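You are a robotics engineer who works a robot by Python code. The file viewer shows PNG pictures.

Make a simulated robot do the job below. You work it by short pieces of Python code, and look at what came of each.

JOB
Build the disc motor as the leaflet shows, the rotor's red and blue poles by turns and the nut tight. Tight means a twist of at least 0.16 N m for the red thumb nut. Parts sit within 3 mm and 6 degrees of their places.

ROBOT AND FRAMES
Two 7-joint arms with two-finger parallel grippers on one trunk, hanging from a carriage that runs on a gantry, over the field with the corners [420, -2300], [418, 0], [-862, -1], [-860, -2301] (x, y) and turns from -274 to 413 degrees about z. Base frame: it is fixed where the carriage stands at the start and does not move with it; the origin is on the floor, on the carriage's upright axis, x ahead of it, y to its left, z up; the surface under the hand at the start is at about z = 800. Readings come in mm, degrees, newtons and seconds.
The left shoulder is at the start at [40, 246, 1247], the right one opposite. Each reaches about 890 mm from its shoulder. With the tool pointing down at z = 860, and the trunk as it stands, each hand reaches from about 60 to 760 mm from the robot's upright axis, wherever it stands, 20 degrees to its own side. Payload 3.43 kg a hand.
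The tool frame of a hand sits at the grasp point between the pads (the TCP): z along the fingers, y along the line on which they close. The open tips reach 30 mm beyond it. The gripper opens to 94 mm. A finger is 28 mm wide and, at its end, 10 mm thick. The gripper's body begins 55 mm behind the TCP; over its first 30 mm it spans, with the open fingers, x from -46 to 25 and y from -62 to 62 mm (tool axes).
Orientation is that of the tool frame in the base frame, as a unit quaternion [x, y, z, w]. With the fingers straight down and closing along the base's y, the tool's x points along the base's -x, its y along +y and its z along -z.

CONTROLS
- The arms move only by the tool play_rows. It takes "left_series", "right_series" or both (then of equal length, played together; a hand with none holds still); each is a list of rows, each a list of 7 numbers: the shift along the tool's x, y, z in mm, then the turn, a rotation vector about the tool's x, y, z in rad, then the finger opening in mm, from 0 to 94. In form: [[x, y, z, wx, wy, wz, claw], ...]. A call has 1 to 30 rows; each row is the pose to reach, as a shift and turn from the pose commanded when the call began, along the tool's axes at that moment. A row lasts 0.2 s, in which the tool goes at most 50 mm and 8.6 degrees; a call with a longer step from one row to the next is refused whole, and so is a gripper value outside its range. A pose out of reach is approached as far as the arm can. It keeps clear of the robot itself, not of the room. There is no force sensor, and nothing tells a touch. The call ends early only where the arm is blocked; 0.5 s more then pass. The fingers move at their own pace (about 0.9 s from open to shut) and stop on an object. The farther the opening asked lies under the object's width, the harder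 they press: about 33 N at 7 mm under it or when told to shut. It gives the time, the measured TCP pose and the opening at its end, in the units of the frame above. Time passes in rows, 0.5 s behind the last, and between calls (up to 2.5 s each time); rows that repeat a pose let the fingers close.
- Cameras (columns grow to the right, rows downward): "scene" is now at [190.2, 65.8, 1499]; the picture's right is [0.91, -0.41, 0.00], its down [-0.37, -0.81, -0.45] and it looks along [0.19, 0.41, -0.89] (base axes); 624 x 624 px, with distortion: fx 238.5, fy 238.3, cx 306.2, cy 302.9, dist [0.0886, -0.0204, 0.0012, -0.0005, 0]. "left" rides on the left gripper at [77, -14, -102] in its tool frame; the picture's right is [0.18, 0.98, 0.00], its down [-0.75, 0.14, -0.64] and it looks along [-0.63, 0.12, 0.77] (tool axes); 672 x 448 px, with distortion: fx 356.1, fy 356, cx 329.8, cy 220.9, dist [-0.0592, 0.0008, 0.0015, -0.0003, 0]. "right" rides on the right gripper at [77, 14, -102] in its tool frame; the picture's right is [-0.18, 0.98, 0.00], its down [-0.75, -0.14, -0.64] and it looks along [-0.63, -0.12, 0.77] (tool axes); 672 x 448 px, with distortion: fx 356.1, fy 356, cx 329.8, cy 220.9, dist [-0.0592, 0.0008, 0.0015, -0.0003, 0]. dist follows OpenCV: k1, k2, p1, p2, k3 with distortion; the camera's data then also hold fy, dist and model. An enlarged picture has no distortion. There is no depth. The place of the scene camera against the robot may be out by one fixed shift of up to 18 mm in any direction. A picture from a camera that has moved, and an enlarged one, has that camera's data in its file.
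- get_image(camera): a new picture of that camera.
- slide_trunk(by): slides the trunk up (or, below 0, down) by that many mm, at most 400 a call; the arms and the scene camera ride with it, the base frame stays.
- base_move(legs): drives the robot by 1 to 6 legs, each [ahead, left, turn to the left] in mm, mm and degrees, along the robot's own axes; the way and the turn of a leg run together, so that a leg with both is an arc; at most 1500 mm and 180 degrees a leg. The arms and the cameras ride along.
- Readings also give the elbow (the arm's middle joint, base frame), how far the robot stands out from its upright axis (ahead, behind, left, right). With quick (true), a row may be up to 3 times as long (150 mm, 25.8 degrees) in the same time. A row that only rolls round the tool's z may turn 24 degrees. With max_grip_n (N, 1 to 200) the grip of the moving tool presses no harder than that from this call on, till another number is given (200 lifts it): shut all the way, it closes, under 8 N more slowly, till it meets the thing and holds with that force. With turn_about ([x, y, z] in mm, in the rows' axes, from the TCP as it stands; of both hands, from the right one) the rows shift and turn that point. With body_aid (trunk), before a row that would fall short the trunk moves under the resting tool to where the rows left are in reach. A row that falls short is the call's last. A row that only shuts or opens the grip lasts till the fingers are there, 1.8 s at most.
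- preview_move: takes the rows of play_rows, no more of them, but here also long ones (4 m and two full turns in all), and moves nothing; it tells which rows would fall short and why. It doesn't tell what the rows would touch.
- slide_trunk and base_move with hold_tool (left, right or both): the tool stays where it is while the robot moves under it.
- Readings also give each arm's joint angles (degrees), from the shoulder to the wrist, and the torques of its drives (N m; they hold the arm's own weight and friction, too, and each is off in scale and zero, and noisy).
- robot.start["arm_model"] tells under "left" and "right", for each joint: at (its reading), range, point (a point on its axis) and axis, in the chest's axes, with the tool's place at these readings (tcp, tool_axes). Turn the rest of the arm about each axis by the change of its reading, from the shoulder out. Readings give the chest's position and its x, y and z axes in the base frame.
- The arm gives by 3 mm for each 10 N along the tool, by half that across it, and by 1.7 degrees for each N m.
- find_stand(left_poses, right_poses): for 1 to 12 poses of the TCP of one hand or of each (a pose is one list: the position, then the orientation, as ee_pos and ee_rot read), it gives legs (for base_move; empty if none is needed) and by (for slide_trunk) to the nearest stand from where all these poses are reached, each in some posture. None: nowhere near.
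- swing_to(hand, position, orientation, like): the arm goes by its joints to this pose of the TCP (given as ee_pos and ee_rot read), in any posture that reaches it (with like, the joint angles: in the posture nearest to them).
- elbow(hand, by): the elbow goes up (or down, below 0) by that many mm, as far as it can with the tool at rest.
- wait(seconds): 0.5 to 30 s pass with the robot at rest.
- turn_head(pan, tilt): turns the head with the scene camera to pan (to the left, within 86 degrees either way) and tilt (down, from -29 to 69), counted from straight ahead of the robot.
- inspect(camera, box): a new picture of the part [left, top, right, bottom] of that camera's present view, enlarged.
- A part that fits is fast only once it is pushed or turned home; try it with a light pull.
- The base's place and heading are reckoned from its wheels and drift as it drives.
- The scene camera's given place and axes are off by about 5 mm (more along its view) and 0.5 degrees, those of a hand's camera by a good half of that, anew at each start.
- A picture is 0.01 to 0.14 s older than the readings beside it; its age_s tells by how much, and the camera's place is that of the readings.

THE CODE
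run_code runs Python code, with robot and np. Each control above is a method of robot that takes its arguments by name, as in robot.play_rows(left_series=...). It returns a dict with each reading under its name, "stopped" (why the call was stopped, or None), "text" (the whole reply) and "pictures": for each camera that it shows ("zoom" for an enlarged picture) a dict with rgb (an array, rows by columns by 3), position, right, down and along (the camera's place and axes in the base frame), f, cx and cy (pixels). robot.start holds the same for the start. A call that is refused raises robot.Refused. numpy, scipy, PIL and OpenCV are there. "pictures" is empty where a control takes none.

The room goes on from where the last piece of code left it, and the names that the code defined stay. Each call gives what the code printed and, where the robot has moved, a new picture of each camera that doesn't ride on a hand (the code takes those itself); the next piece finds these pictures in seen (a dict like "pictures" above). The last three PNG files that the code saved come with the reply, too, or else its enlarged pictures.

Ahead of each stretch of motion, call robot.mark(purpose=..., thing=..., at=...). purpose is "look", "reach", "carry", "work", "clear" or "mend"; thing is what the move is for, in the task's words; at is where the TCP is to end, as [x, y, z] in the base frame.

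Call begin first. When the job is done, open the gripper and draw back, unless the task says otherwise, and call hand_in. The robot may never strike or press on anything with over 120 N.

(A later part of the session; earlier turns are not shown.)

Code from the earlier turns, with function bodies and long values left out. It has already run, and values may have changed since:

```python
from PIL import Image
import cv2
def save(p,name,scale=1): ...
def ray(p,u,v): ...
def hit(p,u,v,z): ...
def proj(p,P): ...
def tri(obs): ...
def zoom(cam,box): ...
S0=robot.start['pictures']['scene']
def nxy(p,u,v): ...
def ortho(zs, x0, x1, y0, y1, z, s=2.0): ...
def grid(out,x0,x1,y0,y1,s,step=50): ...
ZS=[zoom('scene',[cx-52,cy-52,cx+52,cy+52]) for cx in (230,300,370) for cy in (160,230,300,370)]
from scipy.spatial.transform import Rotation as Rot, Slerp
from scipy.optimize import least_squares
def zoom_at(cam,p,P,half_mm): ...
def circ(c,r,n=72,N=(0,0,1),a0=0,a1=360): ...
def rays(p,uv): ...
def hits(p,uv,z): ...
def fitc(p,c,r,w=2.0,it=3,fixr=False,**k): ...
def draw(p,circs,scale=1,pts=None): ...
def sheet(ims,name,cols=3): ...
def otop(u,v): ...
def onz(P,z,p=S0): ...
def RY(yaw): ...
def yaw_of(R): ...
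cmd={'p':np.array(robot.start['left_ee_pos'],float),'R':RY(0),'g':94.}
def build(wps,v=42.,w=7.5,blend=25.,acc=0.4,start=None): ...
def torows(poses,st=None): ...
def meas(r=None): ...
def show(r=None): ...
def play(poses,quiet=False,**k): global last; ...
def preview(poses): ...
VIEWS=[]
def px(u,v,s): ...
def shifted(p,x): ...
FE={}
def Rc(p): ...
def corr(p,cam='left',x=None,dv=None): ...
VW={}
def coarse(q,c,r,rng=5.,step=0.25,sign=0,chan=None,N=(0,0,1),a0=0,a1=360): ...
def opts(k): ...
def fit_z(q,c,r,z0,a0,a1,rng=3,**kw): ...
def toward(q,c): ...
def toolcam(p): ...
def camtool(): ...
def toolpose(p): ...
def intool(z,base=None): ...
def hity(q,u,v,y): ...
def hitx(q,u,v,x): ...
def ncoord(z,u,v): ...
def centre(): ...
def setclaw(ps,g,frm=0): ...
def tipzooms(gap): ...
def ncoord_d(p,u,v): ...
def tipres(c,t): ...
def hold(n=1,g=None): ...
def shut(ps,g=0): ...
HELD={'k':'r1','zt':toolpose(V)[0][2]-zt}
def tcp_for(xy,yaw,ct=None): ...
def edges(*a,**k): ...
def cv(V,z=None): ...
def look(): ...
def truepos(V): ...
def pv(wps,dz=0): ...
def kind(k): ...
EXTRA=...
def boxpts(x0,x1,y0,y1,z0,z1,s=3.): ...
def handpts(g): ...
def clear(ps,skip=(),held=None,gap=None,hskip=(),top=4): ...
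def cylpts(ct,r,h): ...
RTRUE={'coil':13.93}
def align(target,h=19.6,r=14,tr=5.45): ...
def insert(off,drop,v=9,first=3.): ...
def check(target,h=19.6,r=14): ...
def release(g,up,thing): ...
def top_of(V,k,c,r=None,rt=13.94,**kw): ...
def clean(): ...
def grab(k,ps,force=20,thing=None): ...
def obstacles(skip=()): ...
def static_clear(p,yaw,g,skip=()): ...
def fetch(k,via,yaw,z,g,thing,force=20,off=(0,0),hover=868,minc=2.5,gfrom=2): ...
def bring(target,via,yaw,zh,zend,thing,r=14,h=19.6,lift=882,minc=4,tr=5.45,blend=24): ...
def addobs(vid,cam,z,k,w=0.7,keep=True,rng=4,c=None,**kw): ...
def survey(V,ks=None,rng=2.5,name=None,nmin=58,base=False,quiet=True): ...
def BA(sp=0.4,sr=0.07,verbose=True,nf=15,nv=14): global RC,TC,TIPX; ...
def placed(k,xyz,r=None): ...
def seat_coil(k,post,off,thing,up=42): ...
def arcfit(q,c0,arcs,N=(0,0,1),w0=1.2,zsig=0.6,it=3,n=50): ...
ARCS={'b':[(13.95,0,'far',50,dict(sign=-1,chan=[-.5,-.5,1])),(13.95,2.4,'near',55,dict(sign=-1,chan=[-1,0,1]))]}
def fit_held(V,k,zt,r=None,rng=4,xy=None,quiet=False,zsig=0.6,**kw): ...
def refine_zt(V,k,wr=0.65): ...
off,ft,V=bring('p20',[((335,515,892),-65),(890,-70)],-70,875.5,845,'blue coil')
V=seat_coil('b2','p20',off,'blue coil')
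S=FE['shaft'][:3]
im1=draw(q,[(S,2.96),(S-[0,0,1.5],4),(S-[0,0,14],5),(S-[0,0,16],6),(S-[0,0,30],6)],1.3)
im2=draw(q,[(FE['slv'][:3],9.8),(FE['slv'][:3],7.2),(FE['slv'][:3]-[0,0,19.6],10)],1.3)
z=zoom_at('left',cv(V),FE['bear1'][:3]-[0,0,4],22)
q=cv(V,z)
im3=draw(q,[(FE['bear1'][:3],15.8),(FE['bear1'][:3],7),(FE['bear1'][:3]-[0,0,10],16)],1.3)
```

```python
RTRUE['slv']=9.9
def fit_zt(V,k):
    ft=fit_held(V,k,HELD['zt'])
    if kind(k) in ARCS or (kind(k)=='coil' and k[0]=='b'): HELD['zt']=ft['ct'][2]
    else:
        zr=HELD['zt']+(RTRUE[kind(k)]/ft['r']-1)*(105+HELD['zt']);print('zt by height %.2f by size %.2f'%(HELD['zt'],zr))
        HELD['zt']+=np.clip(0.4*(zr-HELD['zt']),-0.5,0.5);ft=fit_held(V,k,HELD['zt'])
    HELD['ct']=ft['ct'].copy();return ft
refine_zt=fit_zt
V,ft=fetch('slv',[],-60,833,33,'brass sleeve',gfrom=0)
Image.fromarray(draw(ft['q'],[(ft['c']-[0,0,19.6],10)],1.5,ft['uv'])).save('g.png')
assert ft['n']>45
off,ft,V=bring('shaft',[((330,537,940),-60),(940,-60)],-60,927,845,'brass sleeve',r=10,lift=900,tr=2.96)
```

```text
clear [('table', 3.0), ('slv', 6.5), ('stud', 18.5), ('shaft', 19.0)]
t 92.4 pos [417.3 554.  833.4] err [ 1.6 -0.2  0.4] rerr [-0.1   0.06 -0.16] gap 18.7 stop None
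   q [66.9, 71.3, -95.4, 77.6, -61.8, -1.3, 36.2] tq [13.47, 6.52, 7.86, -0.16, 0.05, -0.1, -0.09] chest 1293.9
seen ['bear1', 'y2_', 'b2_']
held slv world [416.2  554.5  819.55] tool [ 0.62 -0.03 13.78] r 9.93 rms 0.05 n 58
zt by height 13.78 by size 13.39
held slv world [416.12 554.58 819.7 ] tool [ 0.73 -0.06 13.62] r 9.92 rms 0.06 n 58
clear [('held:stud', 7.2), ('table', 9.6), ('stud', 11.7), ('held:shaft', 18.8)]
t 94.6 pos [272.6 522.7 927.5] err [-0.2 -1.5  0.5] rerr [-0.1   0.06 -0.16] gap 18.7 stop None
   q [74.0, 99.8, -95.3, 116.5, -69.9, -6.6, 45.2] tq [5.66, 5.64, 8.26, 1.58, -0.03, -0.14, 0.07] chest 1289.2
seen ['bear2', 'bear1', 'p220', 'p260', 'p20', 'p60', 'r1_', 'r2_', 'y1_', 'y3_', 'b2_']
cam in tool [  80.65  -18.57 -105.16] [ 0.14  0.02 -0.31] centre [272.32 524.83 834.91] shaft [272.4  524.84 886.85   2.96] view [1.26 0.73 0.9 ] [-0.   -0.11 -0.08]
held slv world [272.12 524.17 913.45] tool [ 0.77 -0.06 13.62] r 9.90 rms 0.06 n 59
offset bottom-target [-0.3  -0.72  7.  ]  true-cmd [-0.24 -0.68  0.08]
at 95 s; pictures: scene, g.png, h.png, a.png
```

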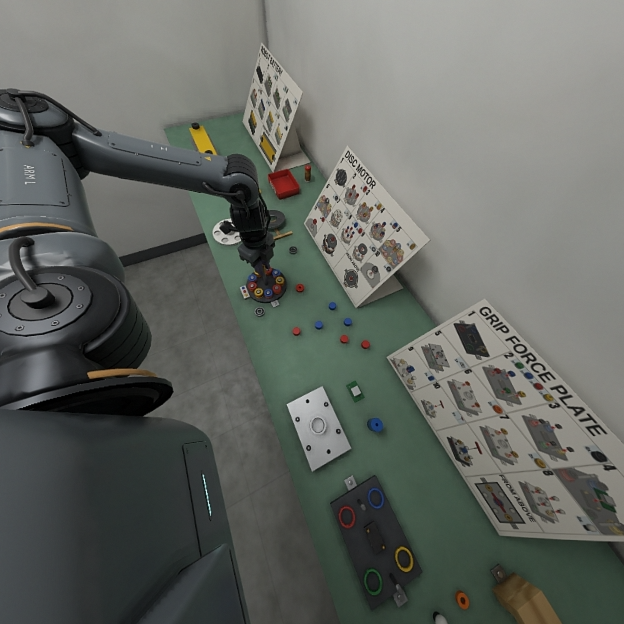

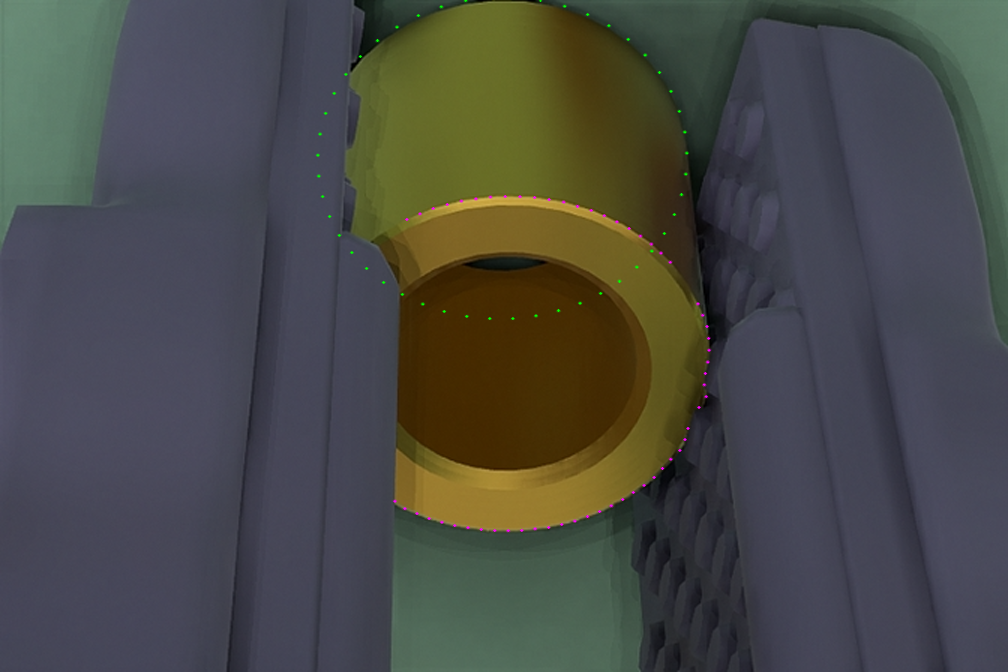

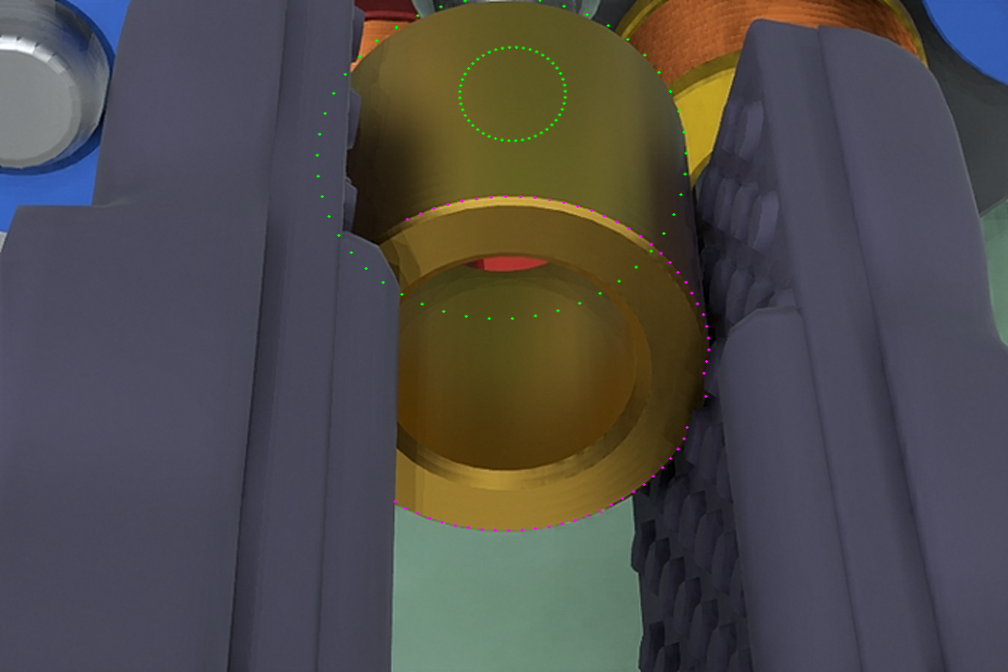

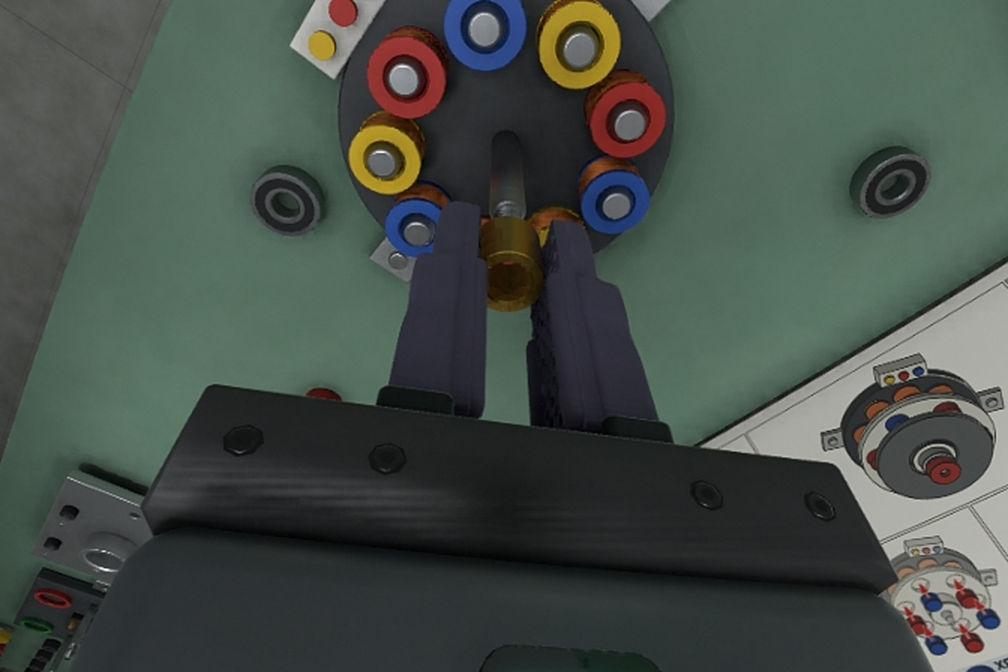

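```python
def slide_on(off,drop,v1=9,v2=14):
    p0=cmd['p'].copy();t=p0[:2]-off[:2];R=cmd['R'];g=cmd['g']
    w=[((*t,p0[2]-3),R,g,8),((*t,p0[2]-min(28,drop-2)),R,g,v1),((*t,p0[2]-drop),R,g,v2)]
    play(build(w,blend=1.5,acc=0.15))
slide_on(off,off[2]+FE['shaft'][2]-811.9+0.6)
ft,V=check('shaft',r=10);save(V,'a.png',1.5)
```

```text
t 96.7 pos [273.5 524.8 845.6] err [ 0.4 -0.2  1.2] rerr [-0.2   0.11 -0.16] gap 18.7 stop None
   q [66.0, 92.8, -102.5, 108.5, -54.8, -9.5, 42.3] tq [7.13, 6.65, 7.12, 0.3, 0.37, -0.6, 0.05] chest 1289.2
seen ['bear2', 'p20', 'p60', 'r1_', 'r2_', 'y1_', 'y3_', 'b3_']
held slv world [272.69 525.29 831.63] tool [ 0.79 -0.08 13.62] r 9.89 rms 0.08 n 42
top-target [  0.29   0.44 -55.24] shift in hand [ 0.01 -0.01 -0.  ] true-cmd [ 0.07 -0.26  0.81]
at 97 s; pictures: scene, h.png, a.png
```

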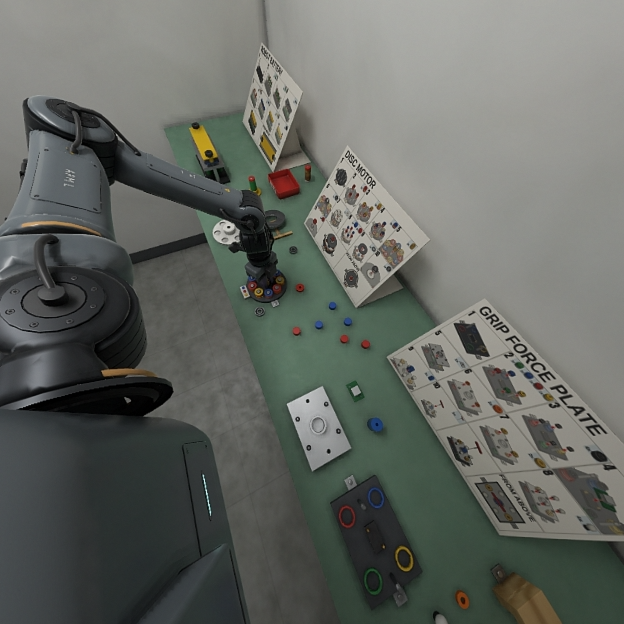

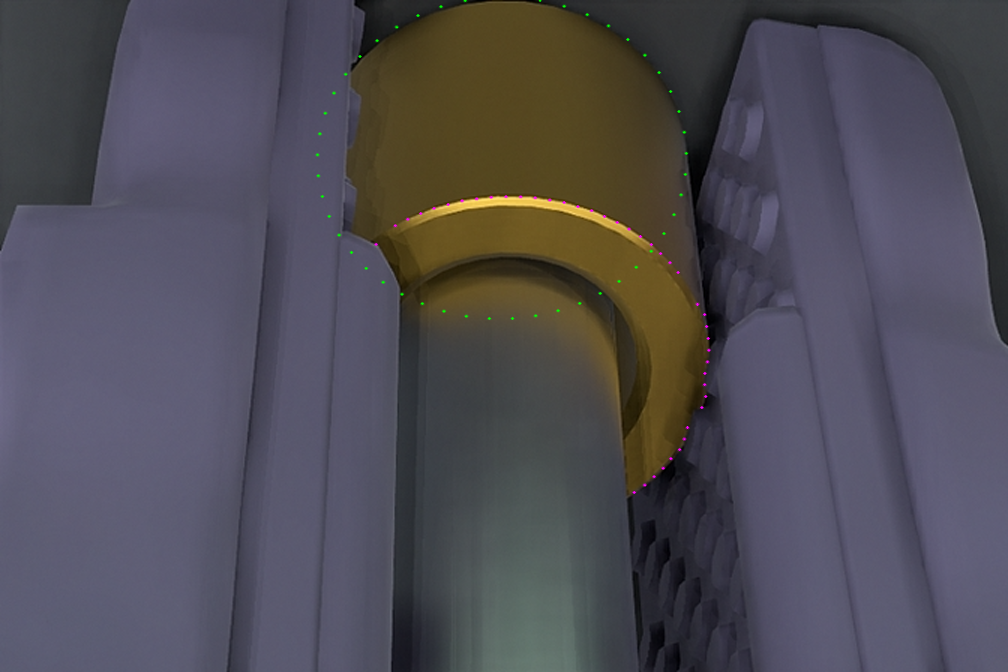

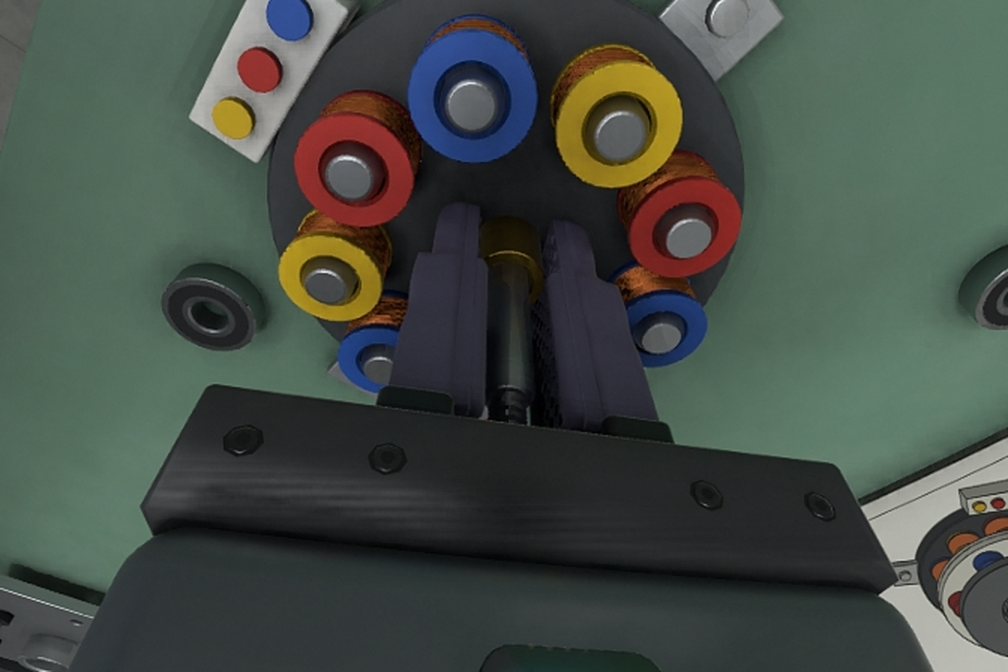

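```python
V=release(26,84,'brass sleeve');survey(V);BA(verbose=False);clean();top_of(V,'slv',[*FE['shaft'][:2],831.5],rt=9.9);save(V,'b.png',1.5)
EXTRA['sleeve']=(*FE['shaft'][:2],10,831.6)
RTRUE['bear']=13.6
V,ft=fetch('bear1',[((330,565,928),-60)],-60,831.7,44,'bearing',gfrom=1,minc=1.5)
Image.fromarray(draw(ft['q'],[(ft['c']-[0,0,10],16)],1.5,ft['uv'])).save('g.png')
assert ft['n']>45
off,ft,V=bring('shaft',[((330,565,940),-60),(940,-60)],-60,925,863,'bearing',r=16,h=10,lift=900,tr=2.96)
```

```text
t 98.8 pos [274.7 524.8 927.6] err [ 1.6 -0.2 -0.8] rerr [ 0.26 -0.02 -0.16] gap 25.9 stop None
   q [70.7, 99.7, -92.2, 116.6, -69.4, -6.7, 45.5] tq [5.75, 5.48, 8.41, 0.64, -0.07, 0.01, -0.02] chest 1289.1
seen ['bear2', 'bear1', 'p220', 'p260', 'p300', 'p20', 'p60', 'r1_', 'r2_', 'y1_', 'y3_', 'b2_']
slv at plane [272.73 525.22 831.5 ] by size [272.81 525.13 831.21] n 69
clear [('table', 1.7), ('bear1', 6.0), ('stud', 11.6), ('bar', 16.3)]
t 102.0 pos [419.3 627.9 831.1] err [ 0.5  0.1 -0.6] rerr [ 0.26 -0.02 -0.16] gap 30.3 stop None
   q [66.9, 69.1, -96.2, 61.5, -61.4, 5.4, 24.2] tq [14.41, 8.13, 6.62, -0.93, -0.03, -0.14, 0.07] chest 1293.3
seen []
held bear1 world [418.36 628.49 810.03] tool [ 0.95 -0.16 21.27] r 13.53 rms 0.02 n 81
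zt by height 21.27 by size 21.93
held bear1 world [418.48 628.37 809.77] tool [ 0.78 -0.11 21.54] r 13.56 rms 0.02 n 81
clear [('held:stud', 7.9), ('table', 9.8), ('stud', 14.1), ('bar', 16.3)]
t 104.2 pos [272.5 524.5 924.9] err [-0.4  0.3 -0.1] rerr [ 0.   0.  -0.1] gap 30.2 stop None
   q [70.6, 99.7, -92.5, 116.5, -69.0, -6.6, 45.4] tq [5.65, 6.13, 8.2, 1.32, -0.1, -0.12, -0.03] chest 1290.3
seen ['bear2', 'p220', 'p20', 'p60', 'r1_', 'r2_', 'y1_', 'y3_', 'b3_', 'b2_']
cam in tool [  80.68  -18.66 -105.28] [ 0.14  0.02 -0.31] centre [272.32 524.83 834.97] shaft [272.4  524.84 886.91   2.96] view [0.26 0.51 0.23] [-0.01 -0.09  0.07]
held bear1 world [272.82 524.71 903.7 ] tool [ 0.74 -0.12 21.54] r 13.57 rms 0.02 n 81
offset bottom-target [ 0.43 -0.13  6.79]  true-cmd [ 0.38 -0.09  0.24]
at 104 s; pictures: scene, g.png, h.png, a.png
```

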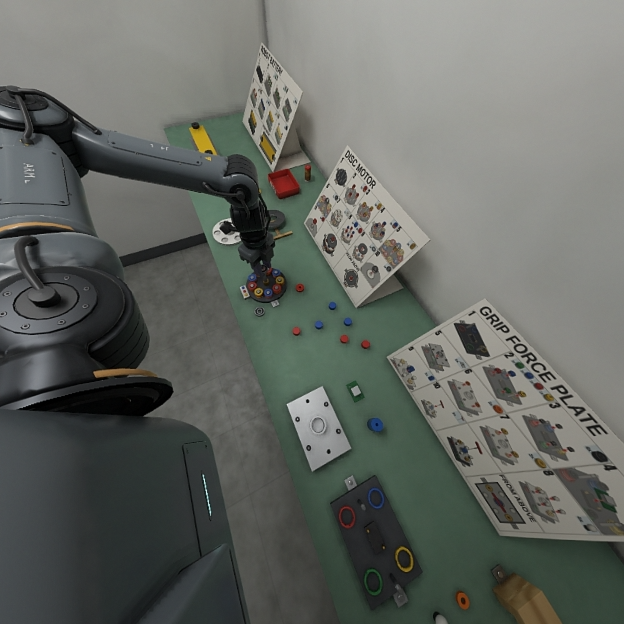

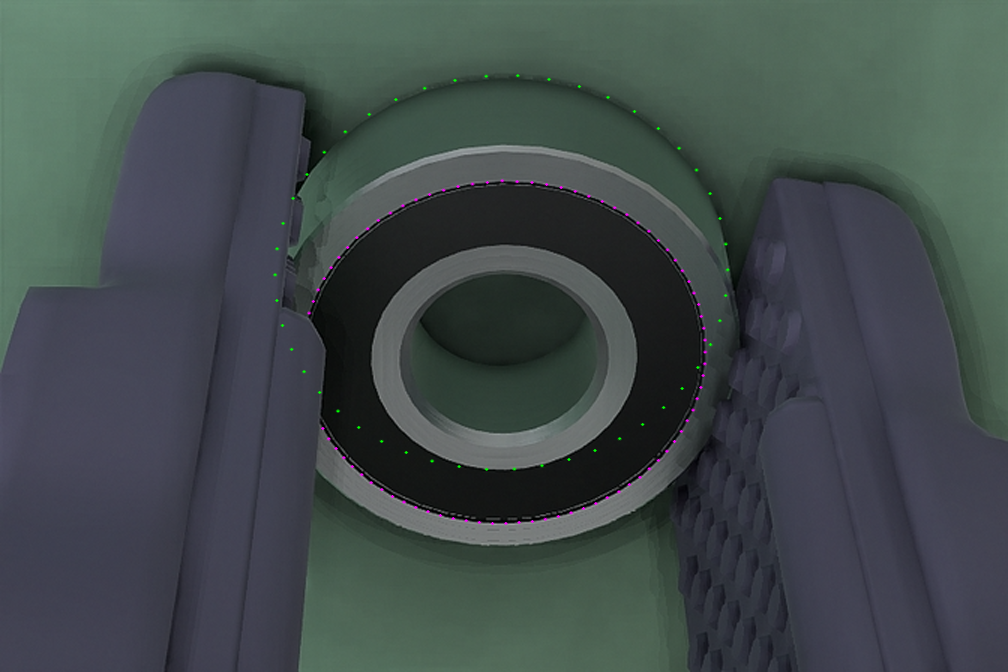

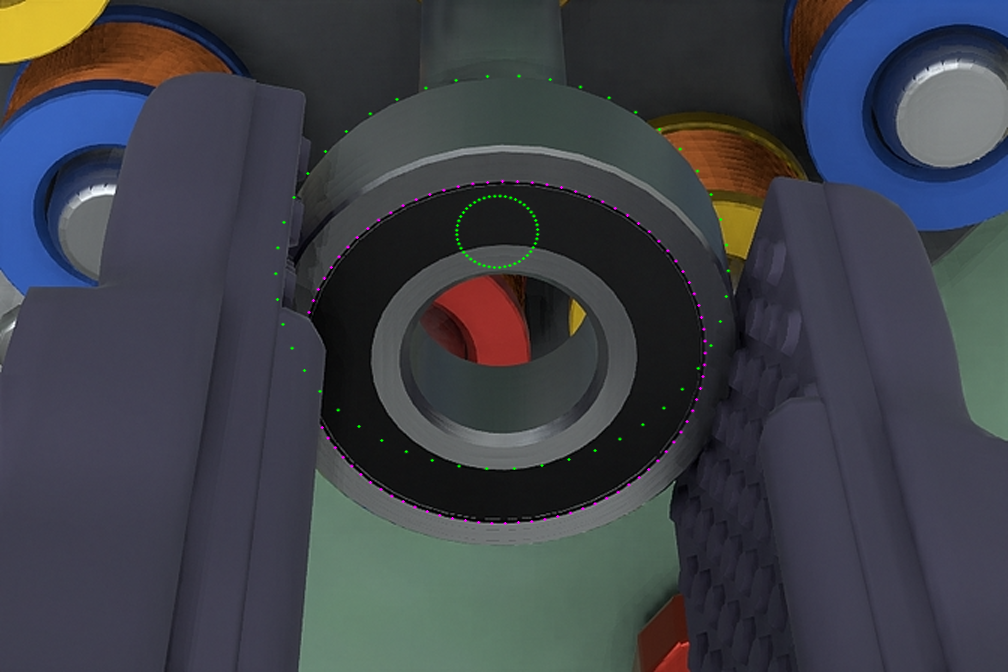

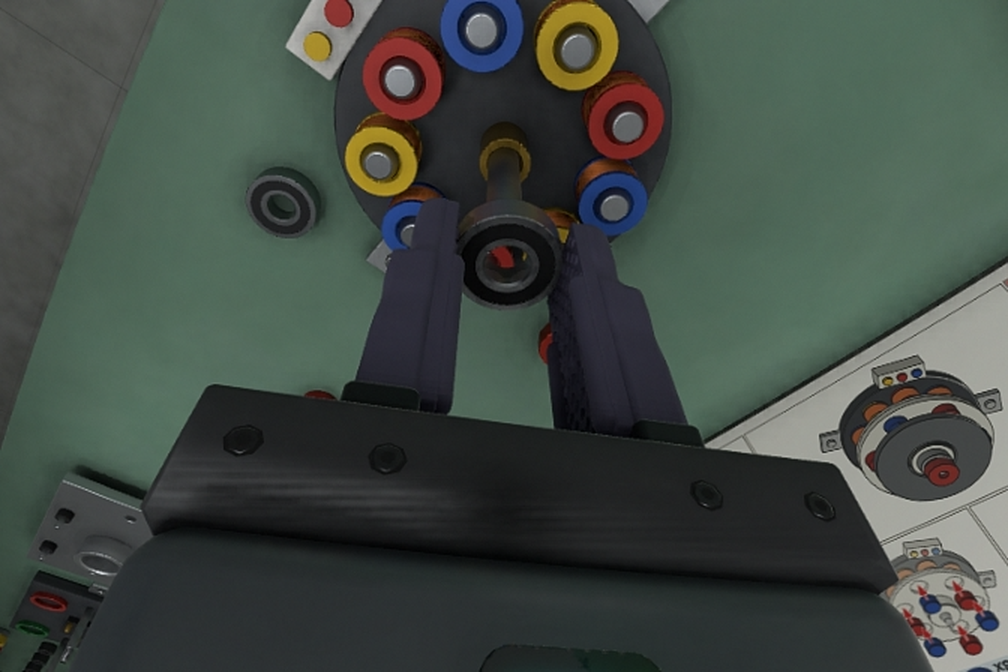

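```python
slide_on(off,off[2]+FE['shaft'][2]-831.6+0.6)
ft,V=check('shaft',r=16,h=10)
assert abs(ft['c'][2]-841.7)<1.5 and np.linalg.norm(ft['ct']-HELD['ct'])<0.8
V=release(38,66,'bearing');survey(V);BA(verbose=False);clean();top_of(V,'bear1',[*FE['shaft'][:2],841.6],rt=13.6);save(V,'b.png',1.5)
EXTRA['bearingA']=(*FE['shaft'][:2],16,841.7)
Sn=robot.get_image(camera='scene')['pictures']['scene']
zr=zoom_at('scene',corr(Sn,'scene'),[228,775,820],85);save(zr,'a.png',1.5)
```

```text
t 106.0 pos [271.9 522.9 864.4] err [-0.6 -1.5  2.1] rerr [ 0.    0.   -0.16] gap 30.3 stop None
   q [64.7, 94.7, -98.1, 111.0, -57.8, -9.4, 43.2] tq [5.57, 6.84, 6.7, 0.73, 0.25, -0.37, 0.03] chest 1290.4
seen ['bear2', 'p180', 'p300', 'p60', 'p100', 'r1_', 'r2_', 'y1_', 'y3_', 'b3_']
held bear1 world [272.5  524.84 842.13] tool [ 0.8  -0.12 21.54] r 13.56 rms 0.02 n 66
top-target [ 1.000e-01 -1.000e-02 -4.476e+01] shift in hand [ 0.06 -0.    0.  ] true-cmd [ 0.55 -0.15  1.37]
t 107.8 pos [271.8 524.4 928.7] err [-0.7  0.   0.4] rerr [-0.06 -0.1  -0.1 ] gap 38.3 stop None
   q [68.4, 99.9, -90.0, 116.8, -69.1, -6.2, 45.6] tq [5.8, 6.24, 8.16, 0.86, -0.13, -0.06, 0.0] chest 1290.3
seen ['bear2', 'p220', 'p300', 'p340', 'p20', 'p60', 'r1_', 'r2_', 'r3_', 'y1_', 'y3_', 'y2_', 'b3_', 'b2_']
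bear1 at plane [272.64 524.63 841.6 ] by size [272.62 524.65 841.68] n 77
at 108 s; pictures: scene, h.png, b.png, a.png
```

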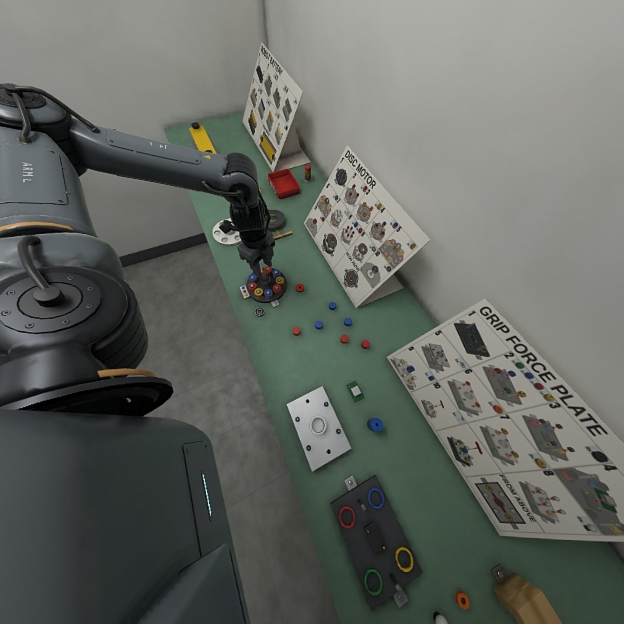

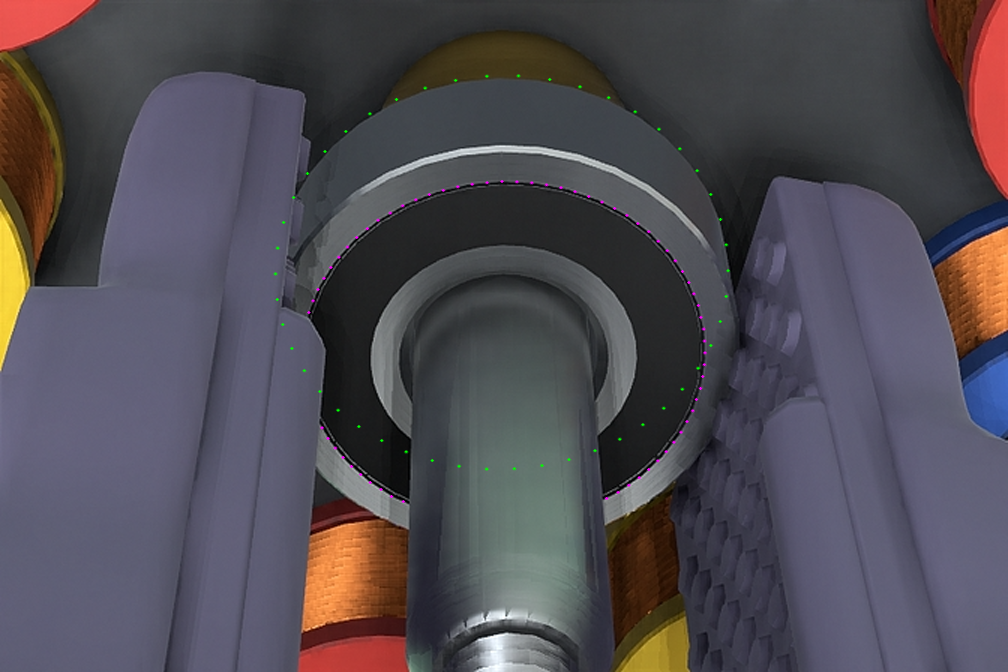

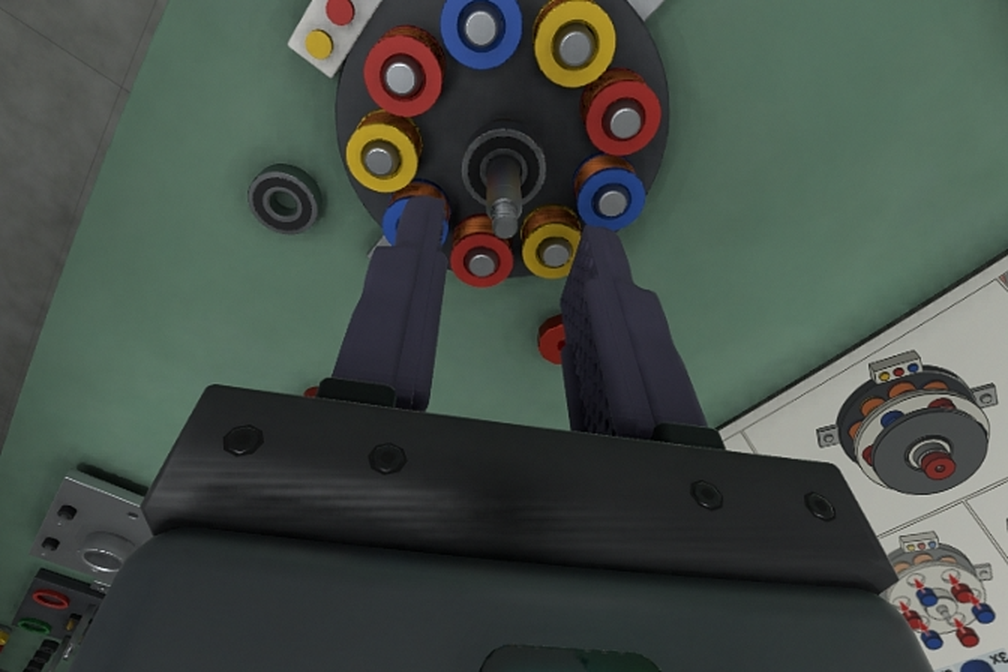

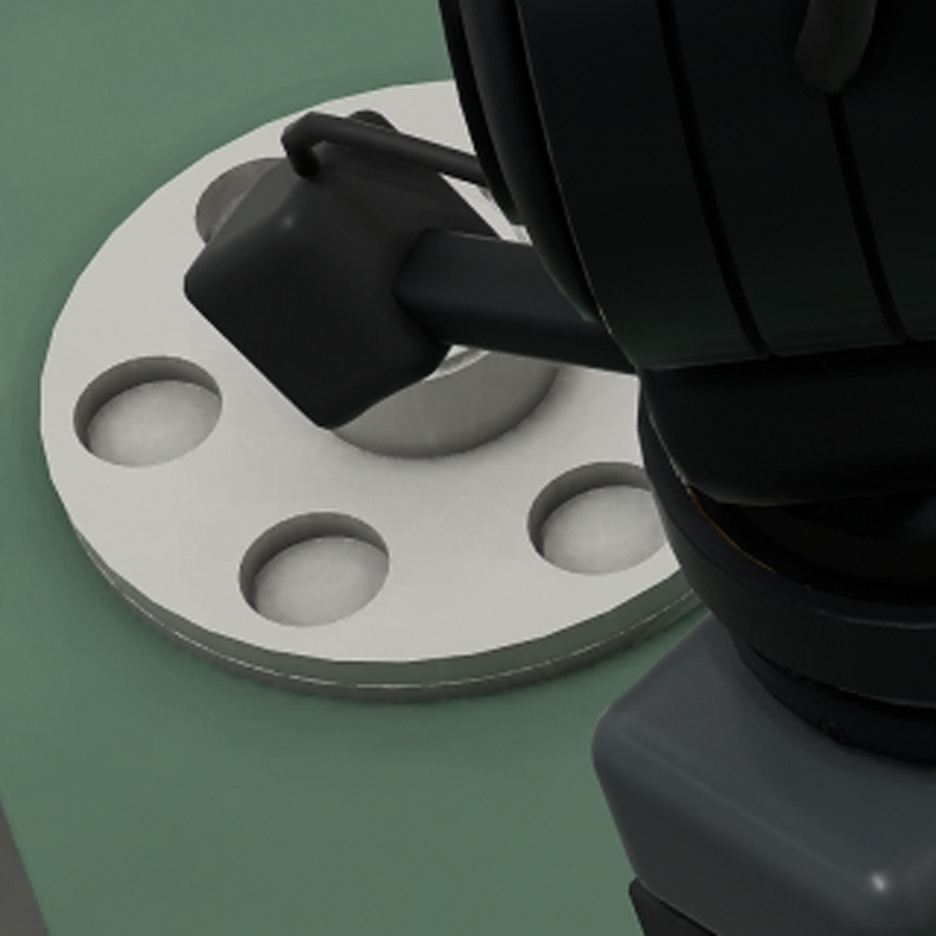

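```python
zs_=[corr(z,'scene',dv=VW['s']['dv']) for z in ZS]
q=min(zs_,key=lambda z:np.abs(proj(z,[228,805,815])[0]-312).max())
def otop2(u,v): return np.array([700-v/1.9,950-u/1.9,800.])
sc=corr(S0,'scene')
def sz(u,v,z): return onz(otop2(u,v),z,sc)
pk=[(264,802),(333,862),(316,953),(229,984),(176,832)]
for z in (810,812):
    c=sz(246,893,z);f=fitc(q,c,65,w=3,sign=-1);print(z,'disc',f['c'].round(1),round(f['r'],2),f['n'])
    for u,v in pk:
        g=fitc(q,sz(u,v,z),12.5,w=2,sign=1);d=g['c']-f['c'];print('   pocket',g['c'].round(1),round(g['r'],2),g['n'],'R %.1f ang %.1f'%(np.hypot(*d[:2]),np.degrees(np.arctan2(d[1],d[0]))%60))
for z in (825,828,831,834):
    g=fitc(q,sz(203,891,z),7,w=2,sign=1);h=fitc(q,sz(203,891,z),21,w=2,sign=-1);print(z,g['c'].round(1),round(g['r'],2),h['c'].round(1),round(h['r'],2))
for i in (0,16,18):
    Vv=VIEWS[i];print(Vv['vid'],proj(cv(Vv),[230,800,810]))
Image.fromarray(cv2.resize(q['rgb'],None,fx=2,fy=2,interpolation=cv2.INTER_CUBIC)).save('a.png')
```

```text
810 disc [230.4 809.7 810. ] 65.81 90
   pocket [277.5 800.6 810. ] 12.37 90 R 48.0 ang 49.0
   pocket [246.2 764.3 810. ] 12.37 90 R 48.0 ang 49.2
   pocket [199.1 773.4 810. ] 12.37 90 R 47.9 ang 49.2
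   pocket [183.3 818.7 810. ] 12.37 90 R 48.0 ang 49.1
   pocket [261.7 845.8 810. ] 12.4 75 R 47.8 ang 49.1
812 disc [230.3 807.5 812. ] 65.62 90
   pocket [277.3 798.4 812. ] 12.33 90 R 47.8 ang 49.0
   pocket [246.1 762.3 812. ] 12.34 90 R 47.9 ang 49.2
   pocket [199.1 771.3 812. ] 12.34 90 R 47.8 ang 49.2
   pocket [183.4 816.5 812. ] 12.33 90 R 47.8 ang 49.1
   pocket [261.6 843.5 812. ] 12.36 75 R 47.7 ang 49.1
825 [230.6 814.9 825. ] 6.59 [230.6 815.1 825. ] 20.69
828 [230.5 811.5 828. ] 6.56 [230.5 811.7 828. ] 20.6
831 [230.4 808.1 831. ] 6.53 [230.4 808.3 831. ] 20.5
834 [230.3 804.7 834. ] 6.5 [230.2 804.9 834. ] 20.41
1 [[693.84466154 104.82391418]]
17 [[682.31809342 210.53808267]]
19 [[666.89486544 198.27939571]]
at 108 s; pictures: a.png
```

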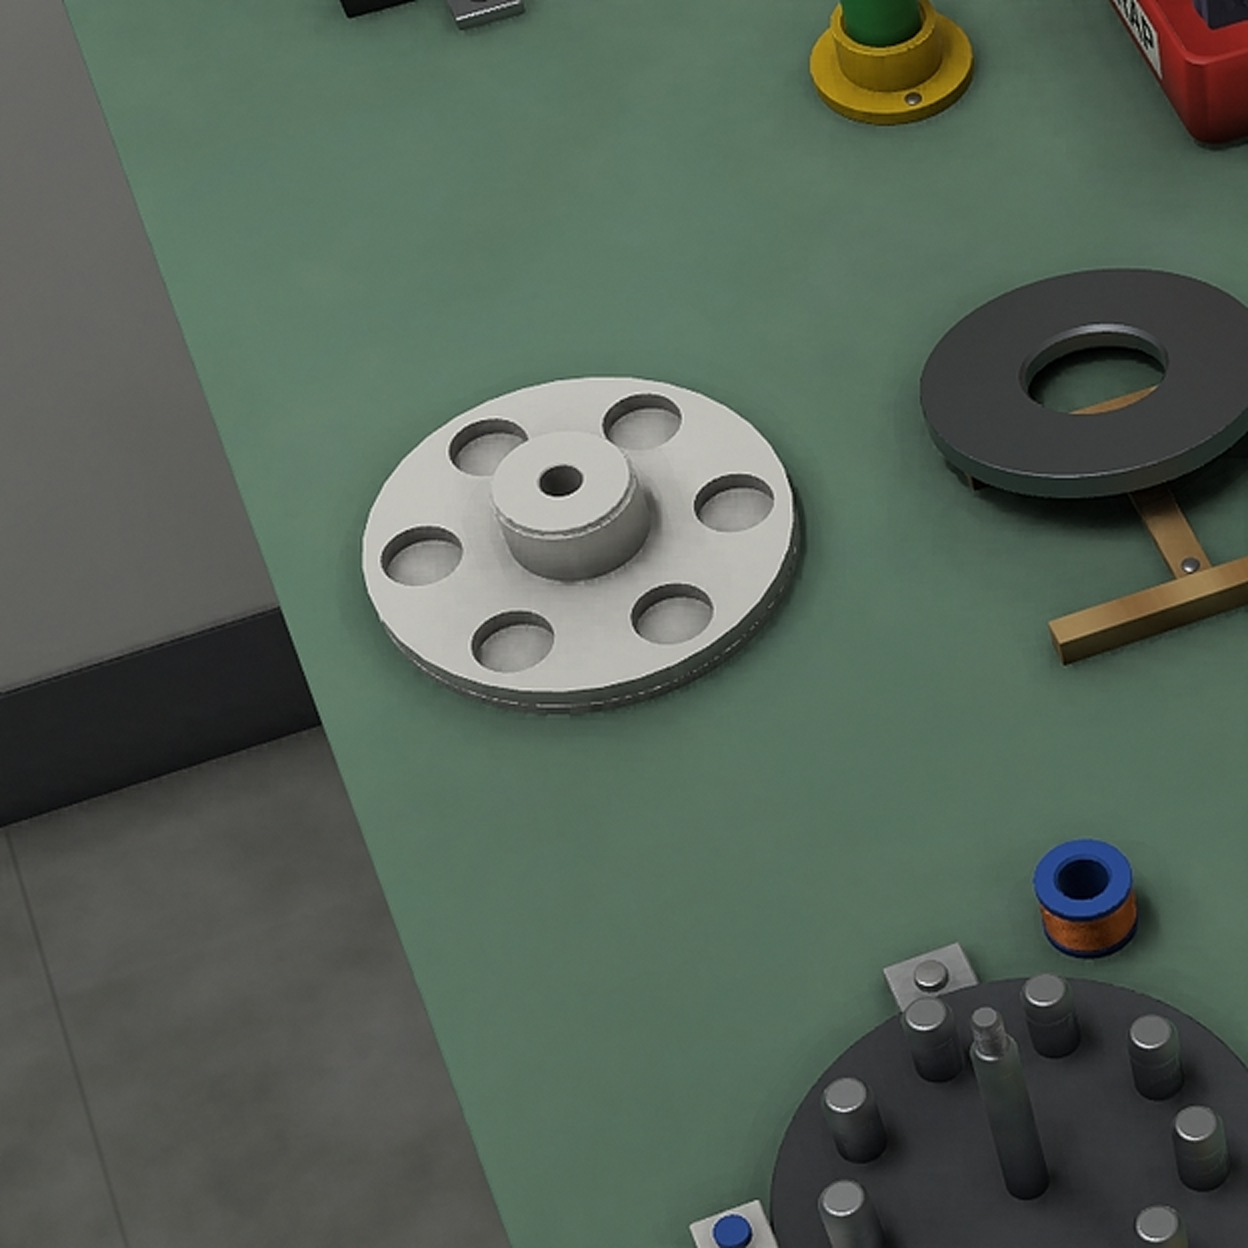

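```python
EXTRA['rotor']=(230.4,809.5,66,811);EXTRA['hub']=(230.4,809.5,22,831)
ps=setclaw(build([((250,680,935),-52,60),((230.4,809.5,925),-45,60),((230.4,809.5,895),-45,60)],blend=30),60,0)
print(preview(ps+build([((230.4,809.5,844),-45,60),((230.4,809.5,950),-45,60),((272,525,950),-64,60)],start=dict(p=ps[-1][0],R=ps[-1][1],g=60))));assert clear(ps)>5
robot.mark(purpose='reach',thing='rotor',at=[230.4,809.5,844]);play(ps)
V=look();save(V,'a.png',1.5);Vrot=V
Zrot=zoom_at('left',cv(V),[230.4,809.5,815],72);save(Zrot,'b.png',1.5)
Zring2=zoom_at('left',cv(V),[400,805,815],60);save(Zring2,'c.png',1.5)
```

```text
every row is in reach
clear [('stud', 22.3), ('shaft', 29.4), ('hub', 34.9), ('rotor', 54.0)]
t 110.5 pos [231.  809.4 895.6] err [ 0.6 -0.1  0.6] rerr [ 0.    0.   -0.28] gap 60.2 stop None
   q [59.0, 87.5, -91.7, 48.0, -63.6, 20.2, 10.1] tq [5.72, 13.41, 4.77, -2.96, 0.02, -0.12, 0.06] chest 1291.1
at 110 s; pictures: scene, a.png, b.png, c.png
```

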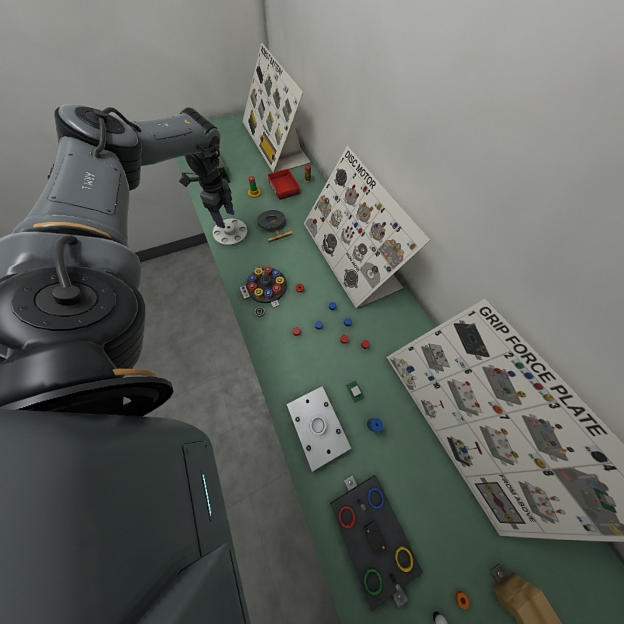

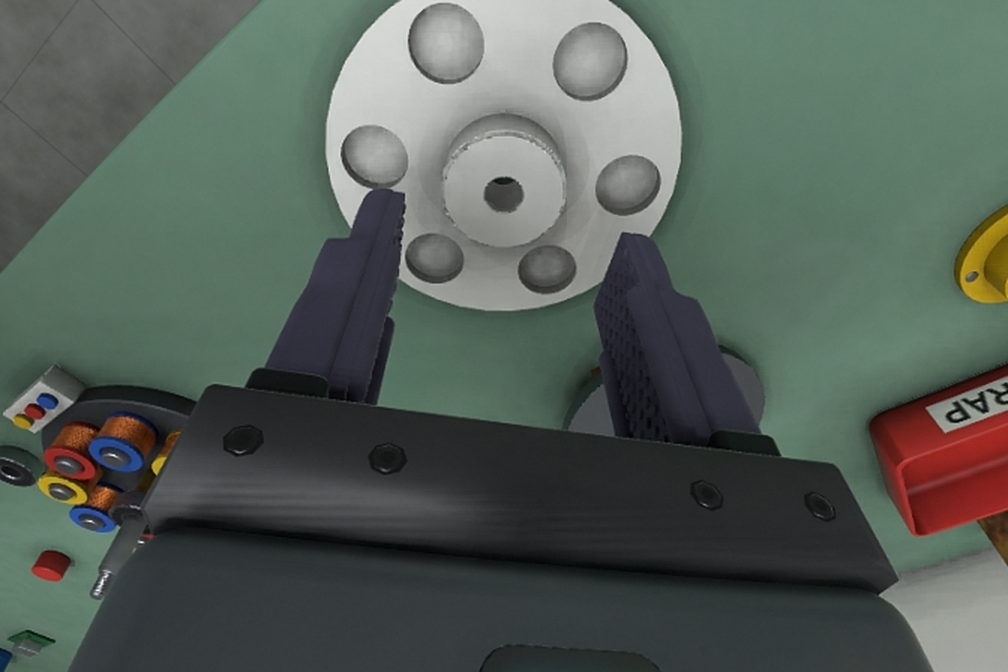

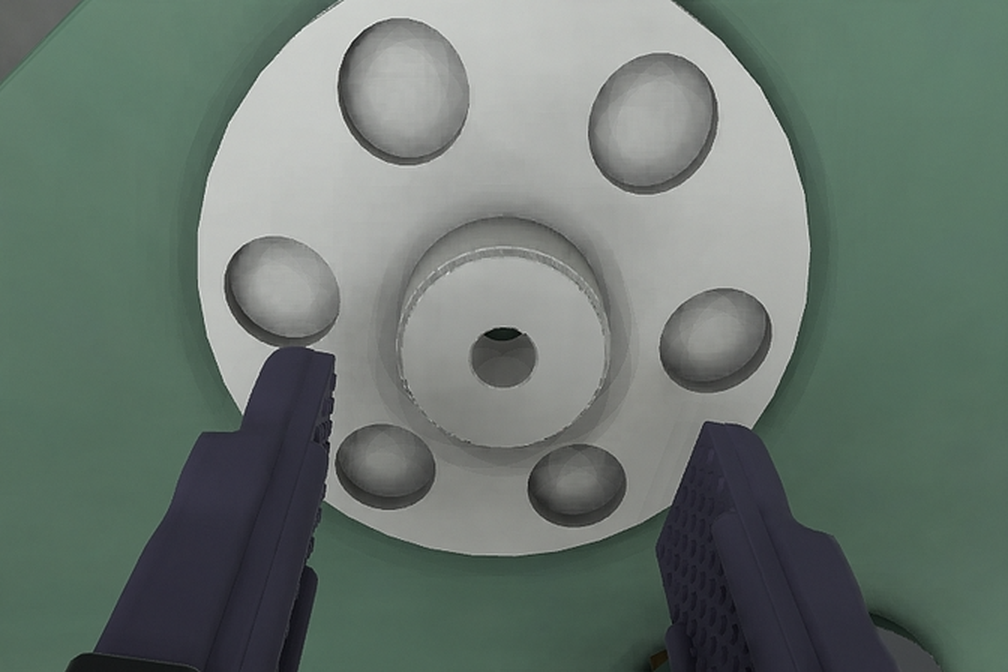

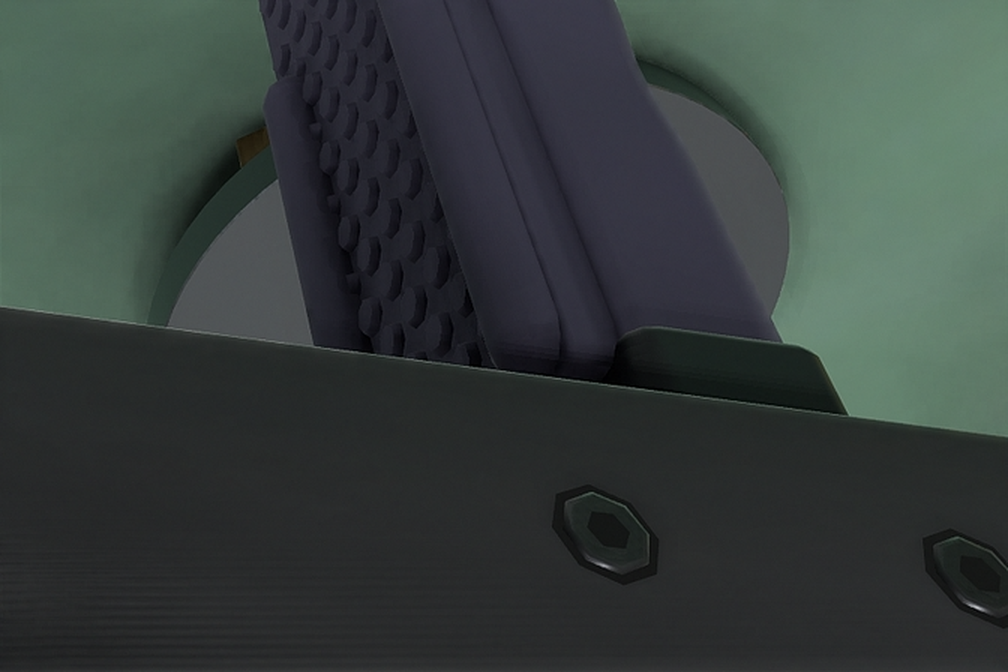

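```python
def pocketfit(qs,c0,ang,which=range(6),R=48.,r=12.45,w0=2.0,zsig=1.5,tilt=False):
    """centre of the disc's top face and pocket angle from the pocket rims"""
    x=np.r_[c0,ang,r,0,0].astype(float)
    def geo(x,j):
        M=Rot.from_rotvec([x[5]*1e-2,x[6]*1e-2,0]).as_matrix();a=np.radians(x[3]+60*j)
        return x[:3]+M@np.array([R*np.cos(a),R*np.sin(a),0]),M[:,2]
    for it in range(4):
        data=[]
        for q in qs:
            for j in which:
                cc,N=geo(x,j)
                try: uv,st=edges(q,cc,x[4],w=max(w0/1.8**it,0.45),n=60,N=N,sign=1)
                except Exception: continue
                if len(uv)>8: data.append((j,q,rays(q,uv),uv))
        def f(x):
            e=[]
            for j,q,d,_ in data:
                cc,N=geo(x,j);Q=q['position']+d*(((cc-q['position'])@N)/(d@N))[:,None];e.append(np.linalg.norm(Q-cc,axis=1)-x[4])
            return np.r_[np.concatenate(e),(x[2]-c0[2])/zsig*0.1,x[5:]*(0.05 if tilt else 100)]
        x=least_squares(f,x,loss='cauchy',f_scale=0.12).x
    e=f(x)[:-3];g=abs(e)<0.25
    print('rotor',x[:3].round(2),'ang %.2f r %.2f'%(x[3],x[4]),'tilt deg',np.degrees(x[5:]*1e-2).round(2),'n %d/%d rms %.2f'%(g.sum(),len(e),np.sqrt(np.mean(e[g]**2))))
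    return x
survey(V);BA(verbose=False)
q=cv(V,Zrot);xr=pocketfit([q],[230.4,809.5,810],49.1)
for z in (828,830,832):
    g=fitc(q,[*xr[:2],z],6.5,w=2,sign=1);print(z,g['c'].round(2),round(g['r'],2))
print('pocket floor',[fit_z(q,xr[:2]+48*np.array([np.cos(a),np.sin(a)]),12.45,806,toward(q,xr)+150,toward(q,xr)+210,rng=6) for a in np.radians([49.1-60,49.1-120])])
Image.fromarray(draw(q,[(xr[:3],66),(xr[:3],22),(xr[:3]+[0,0,20],20.5),(xr[:3]+[0,0,20],6.5),(xr[:3]-[0,0,10],6.5)],1.8)).save('a.png')
```

```text
seen []
rotor [229.89 809.7  809.5 ] ang 49.14 r 12.42 tilt deg [-0.  0.] n 356/356 rms 0.04
828 [230.3  809.48 828.  ] 6.68
830 [229.5  809.99 830.  ] 6.6
832 [228.7 810.5 832. ] 6.53
pocket floor [[(np.float64(803.4), np.float64(1.5)), (np.float64(809.4), np.float64(7.5))], [(np.float64(800.9), np.float64(0.7)), (np.float64(803.4), np.float64(1.9)), (np.float64(809.5), np.float64(7.7))]]
at 110 s; pictures: a.png
```

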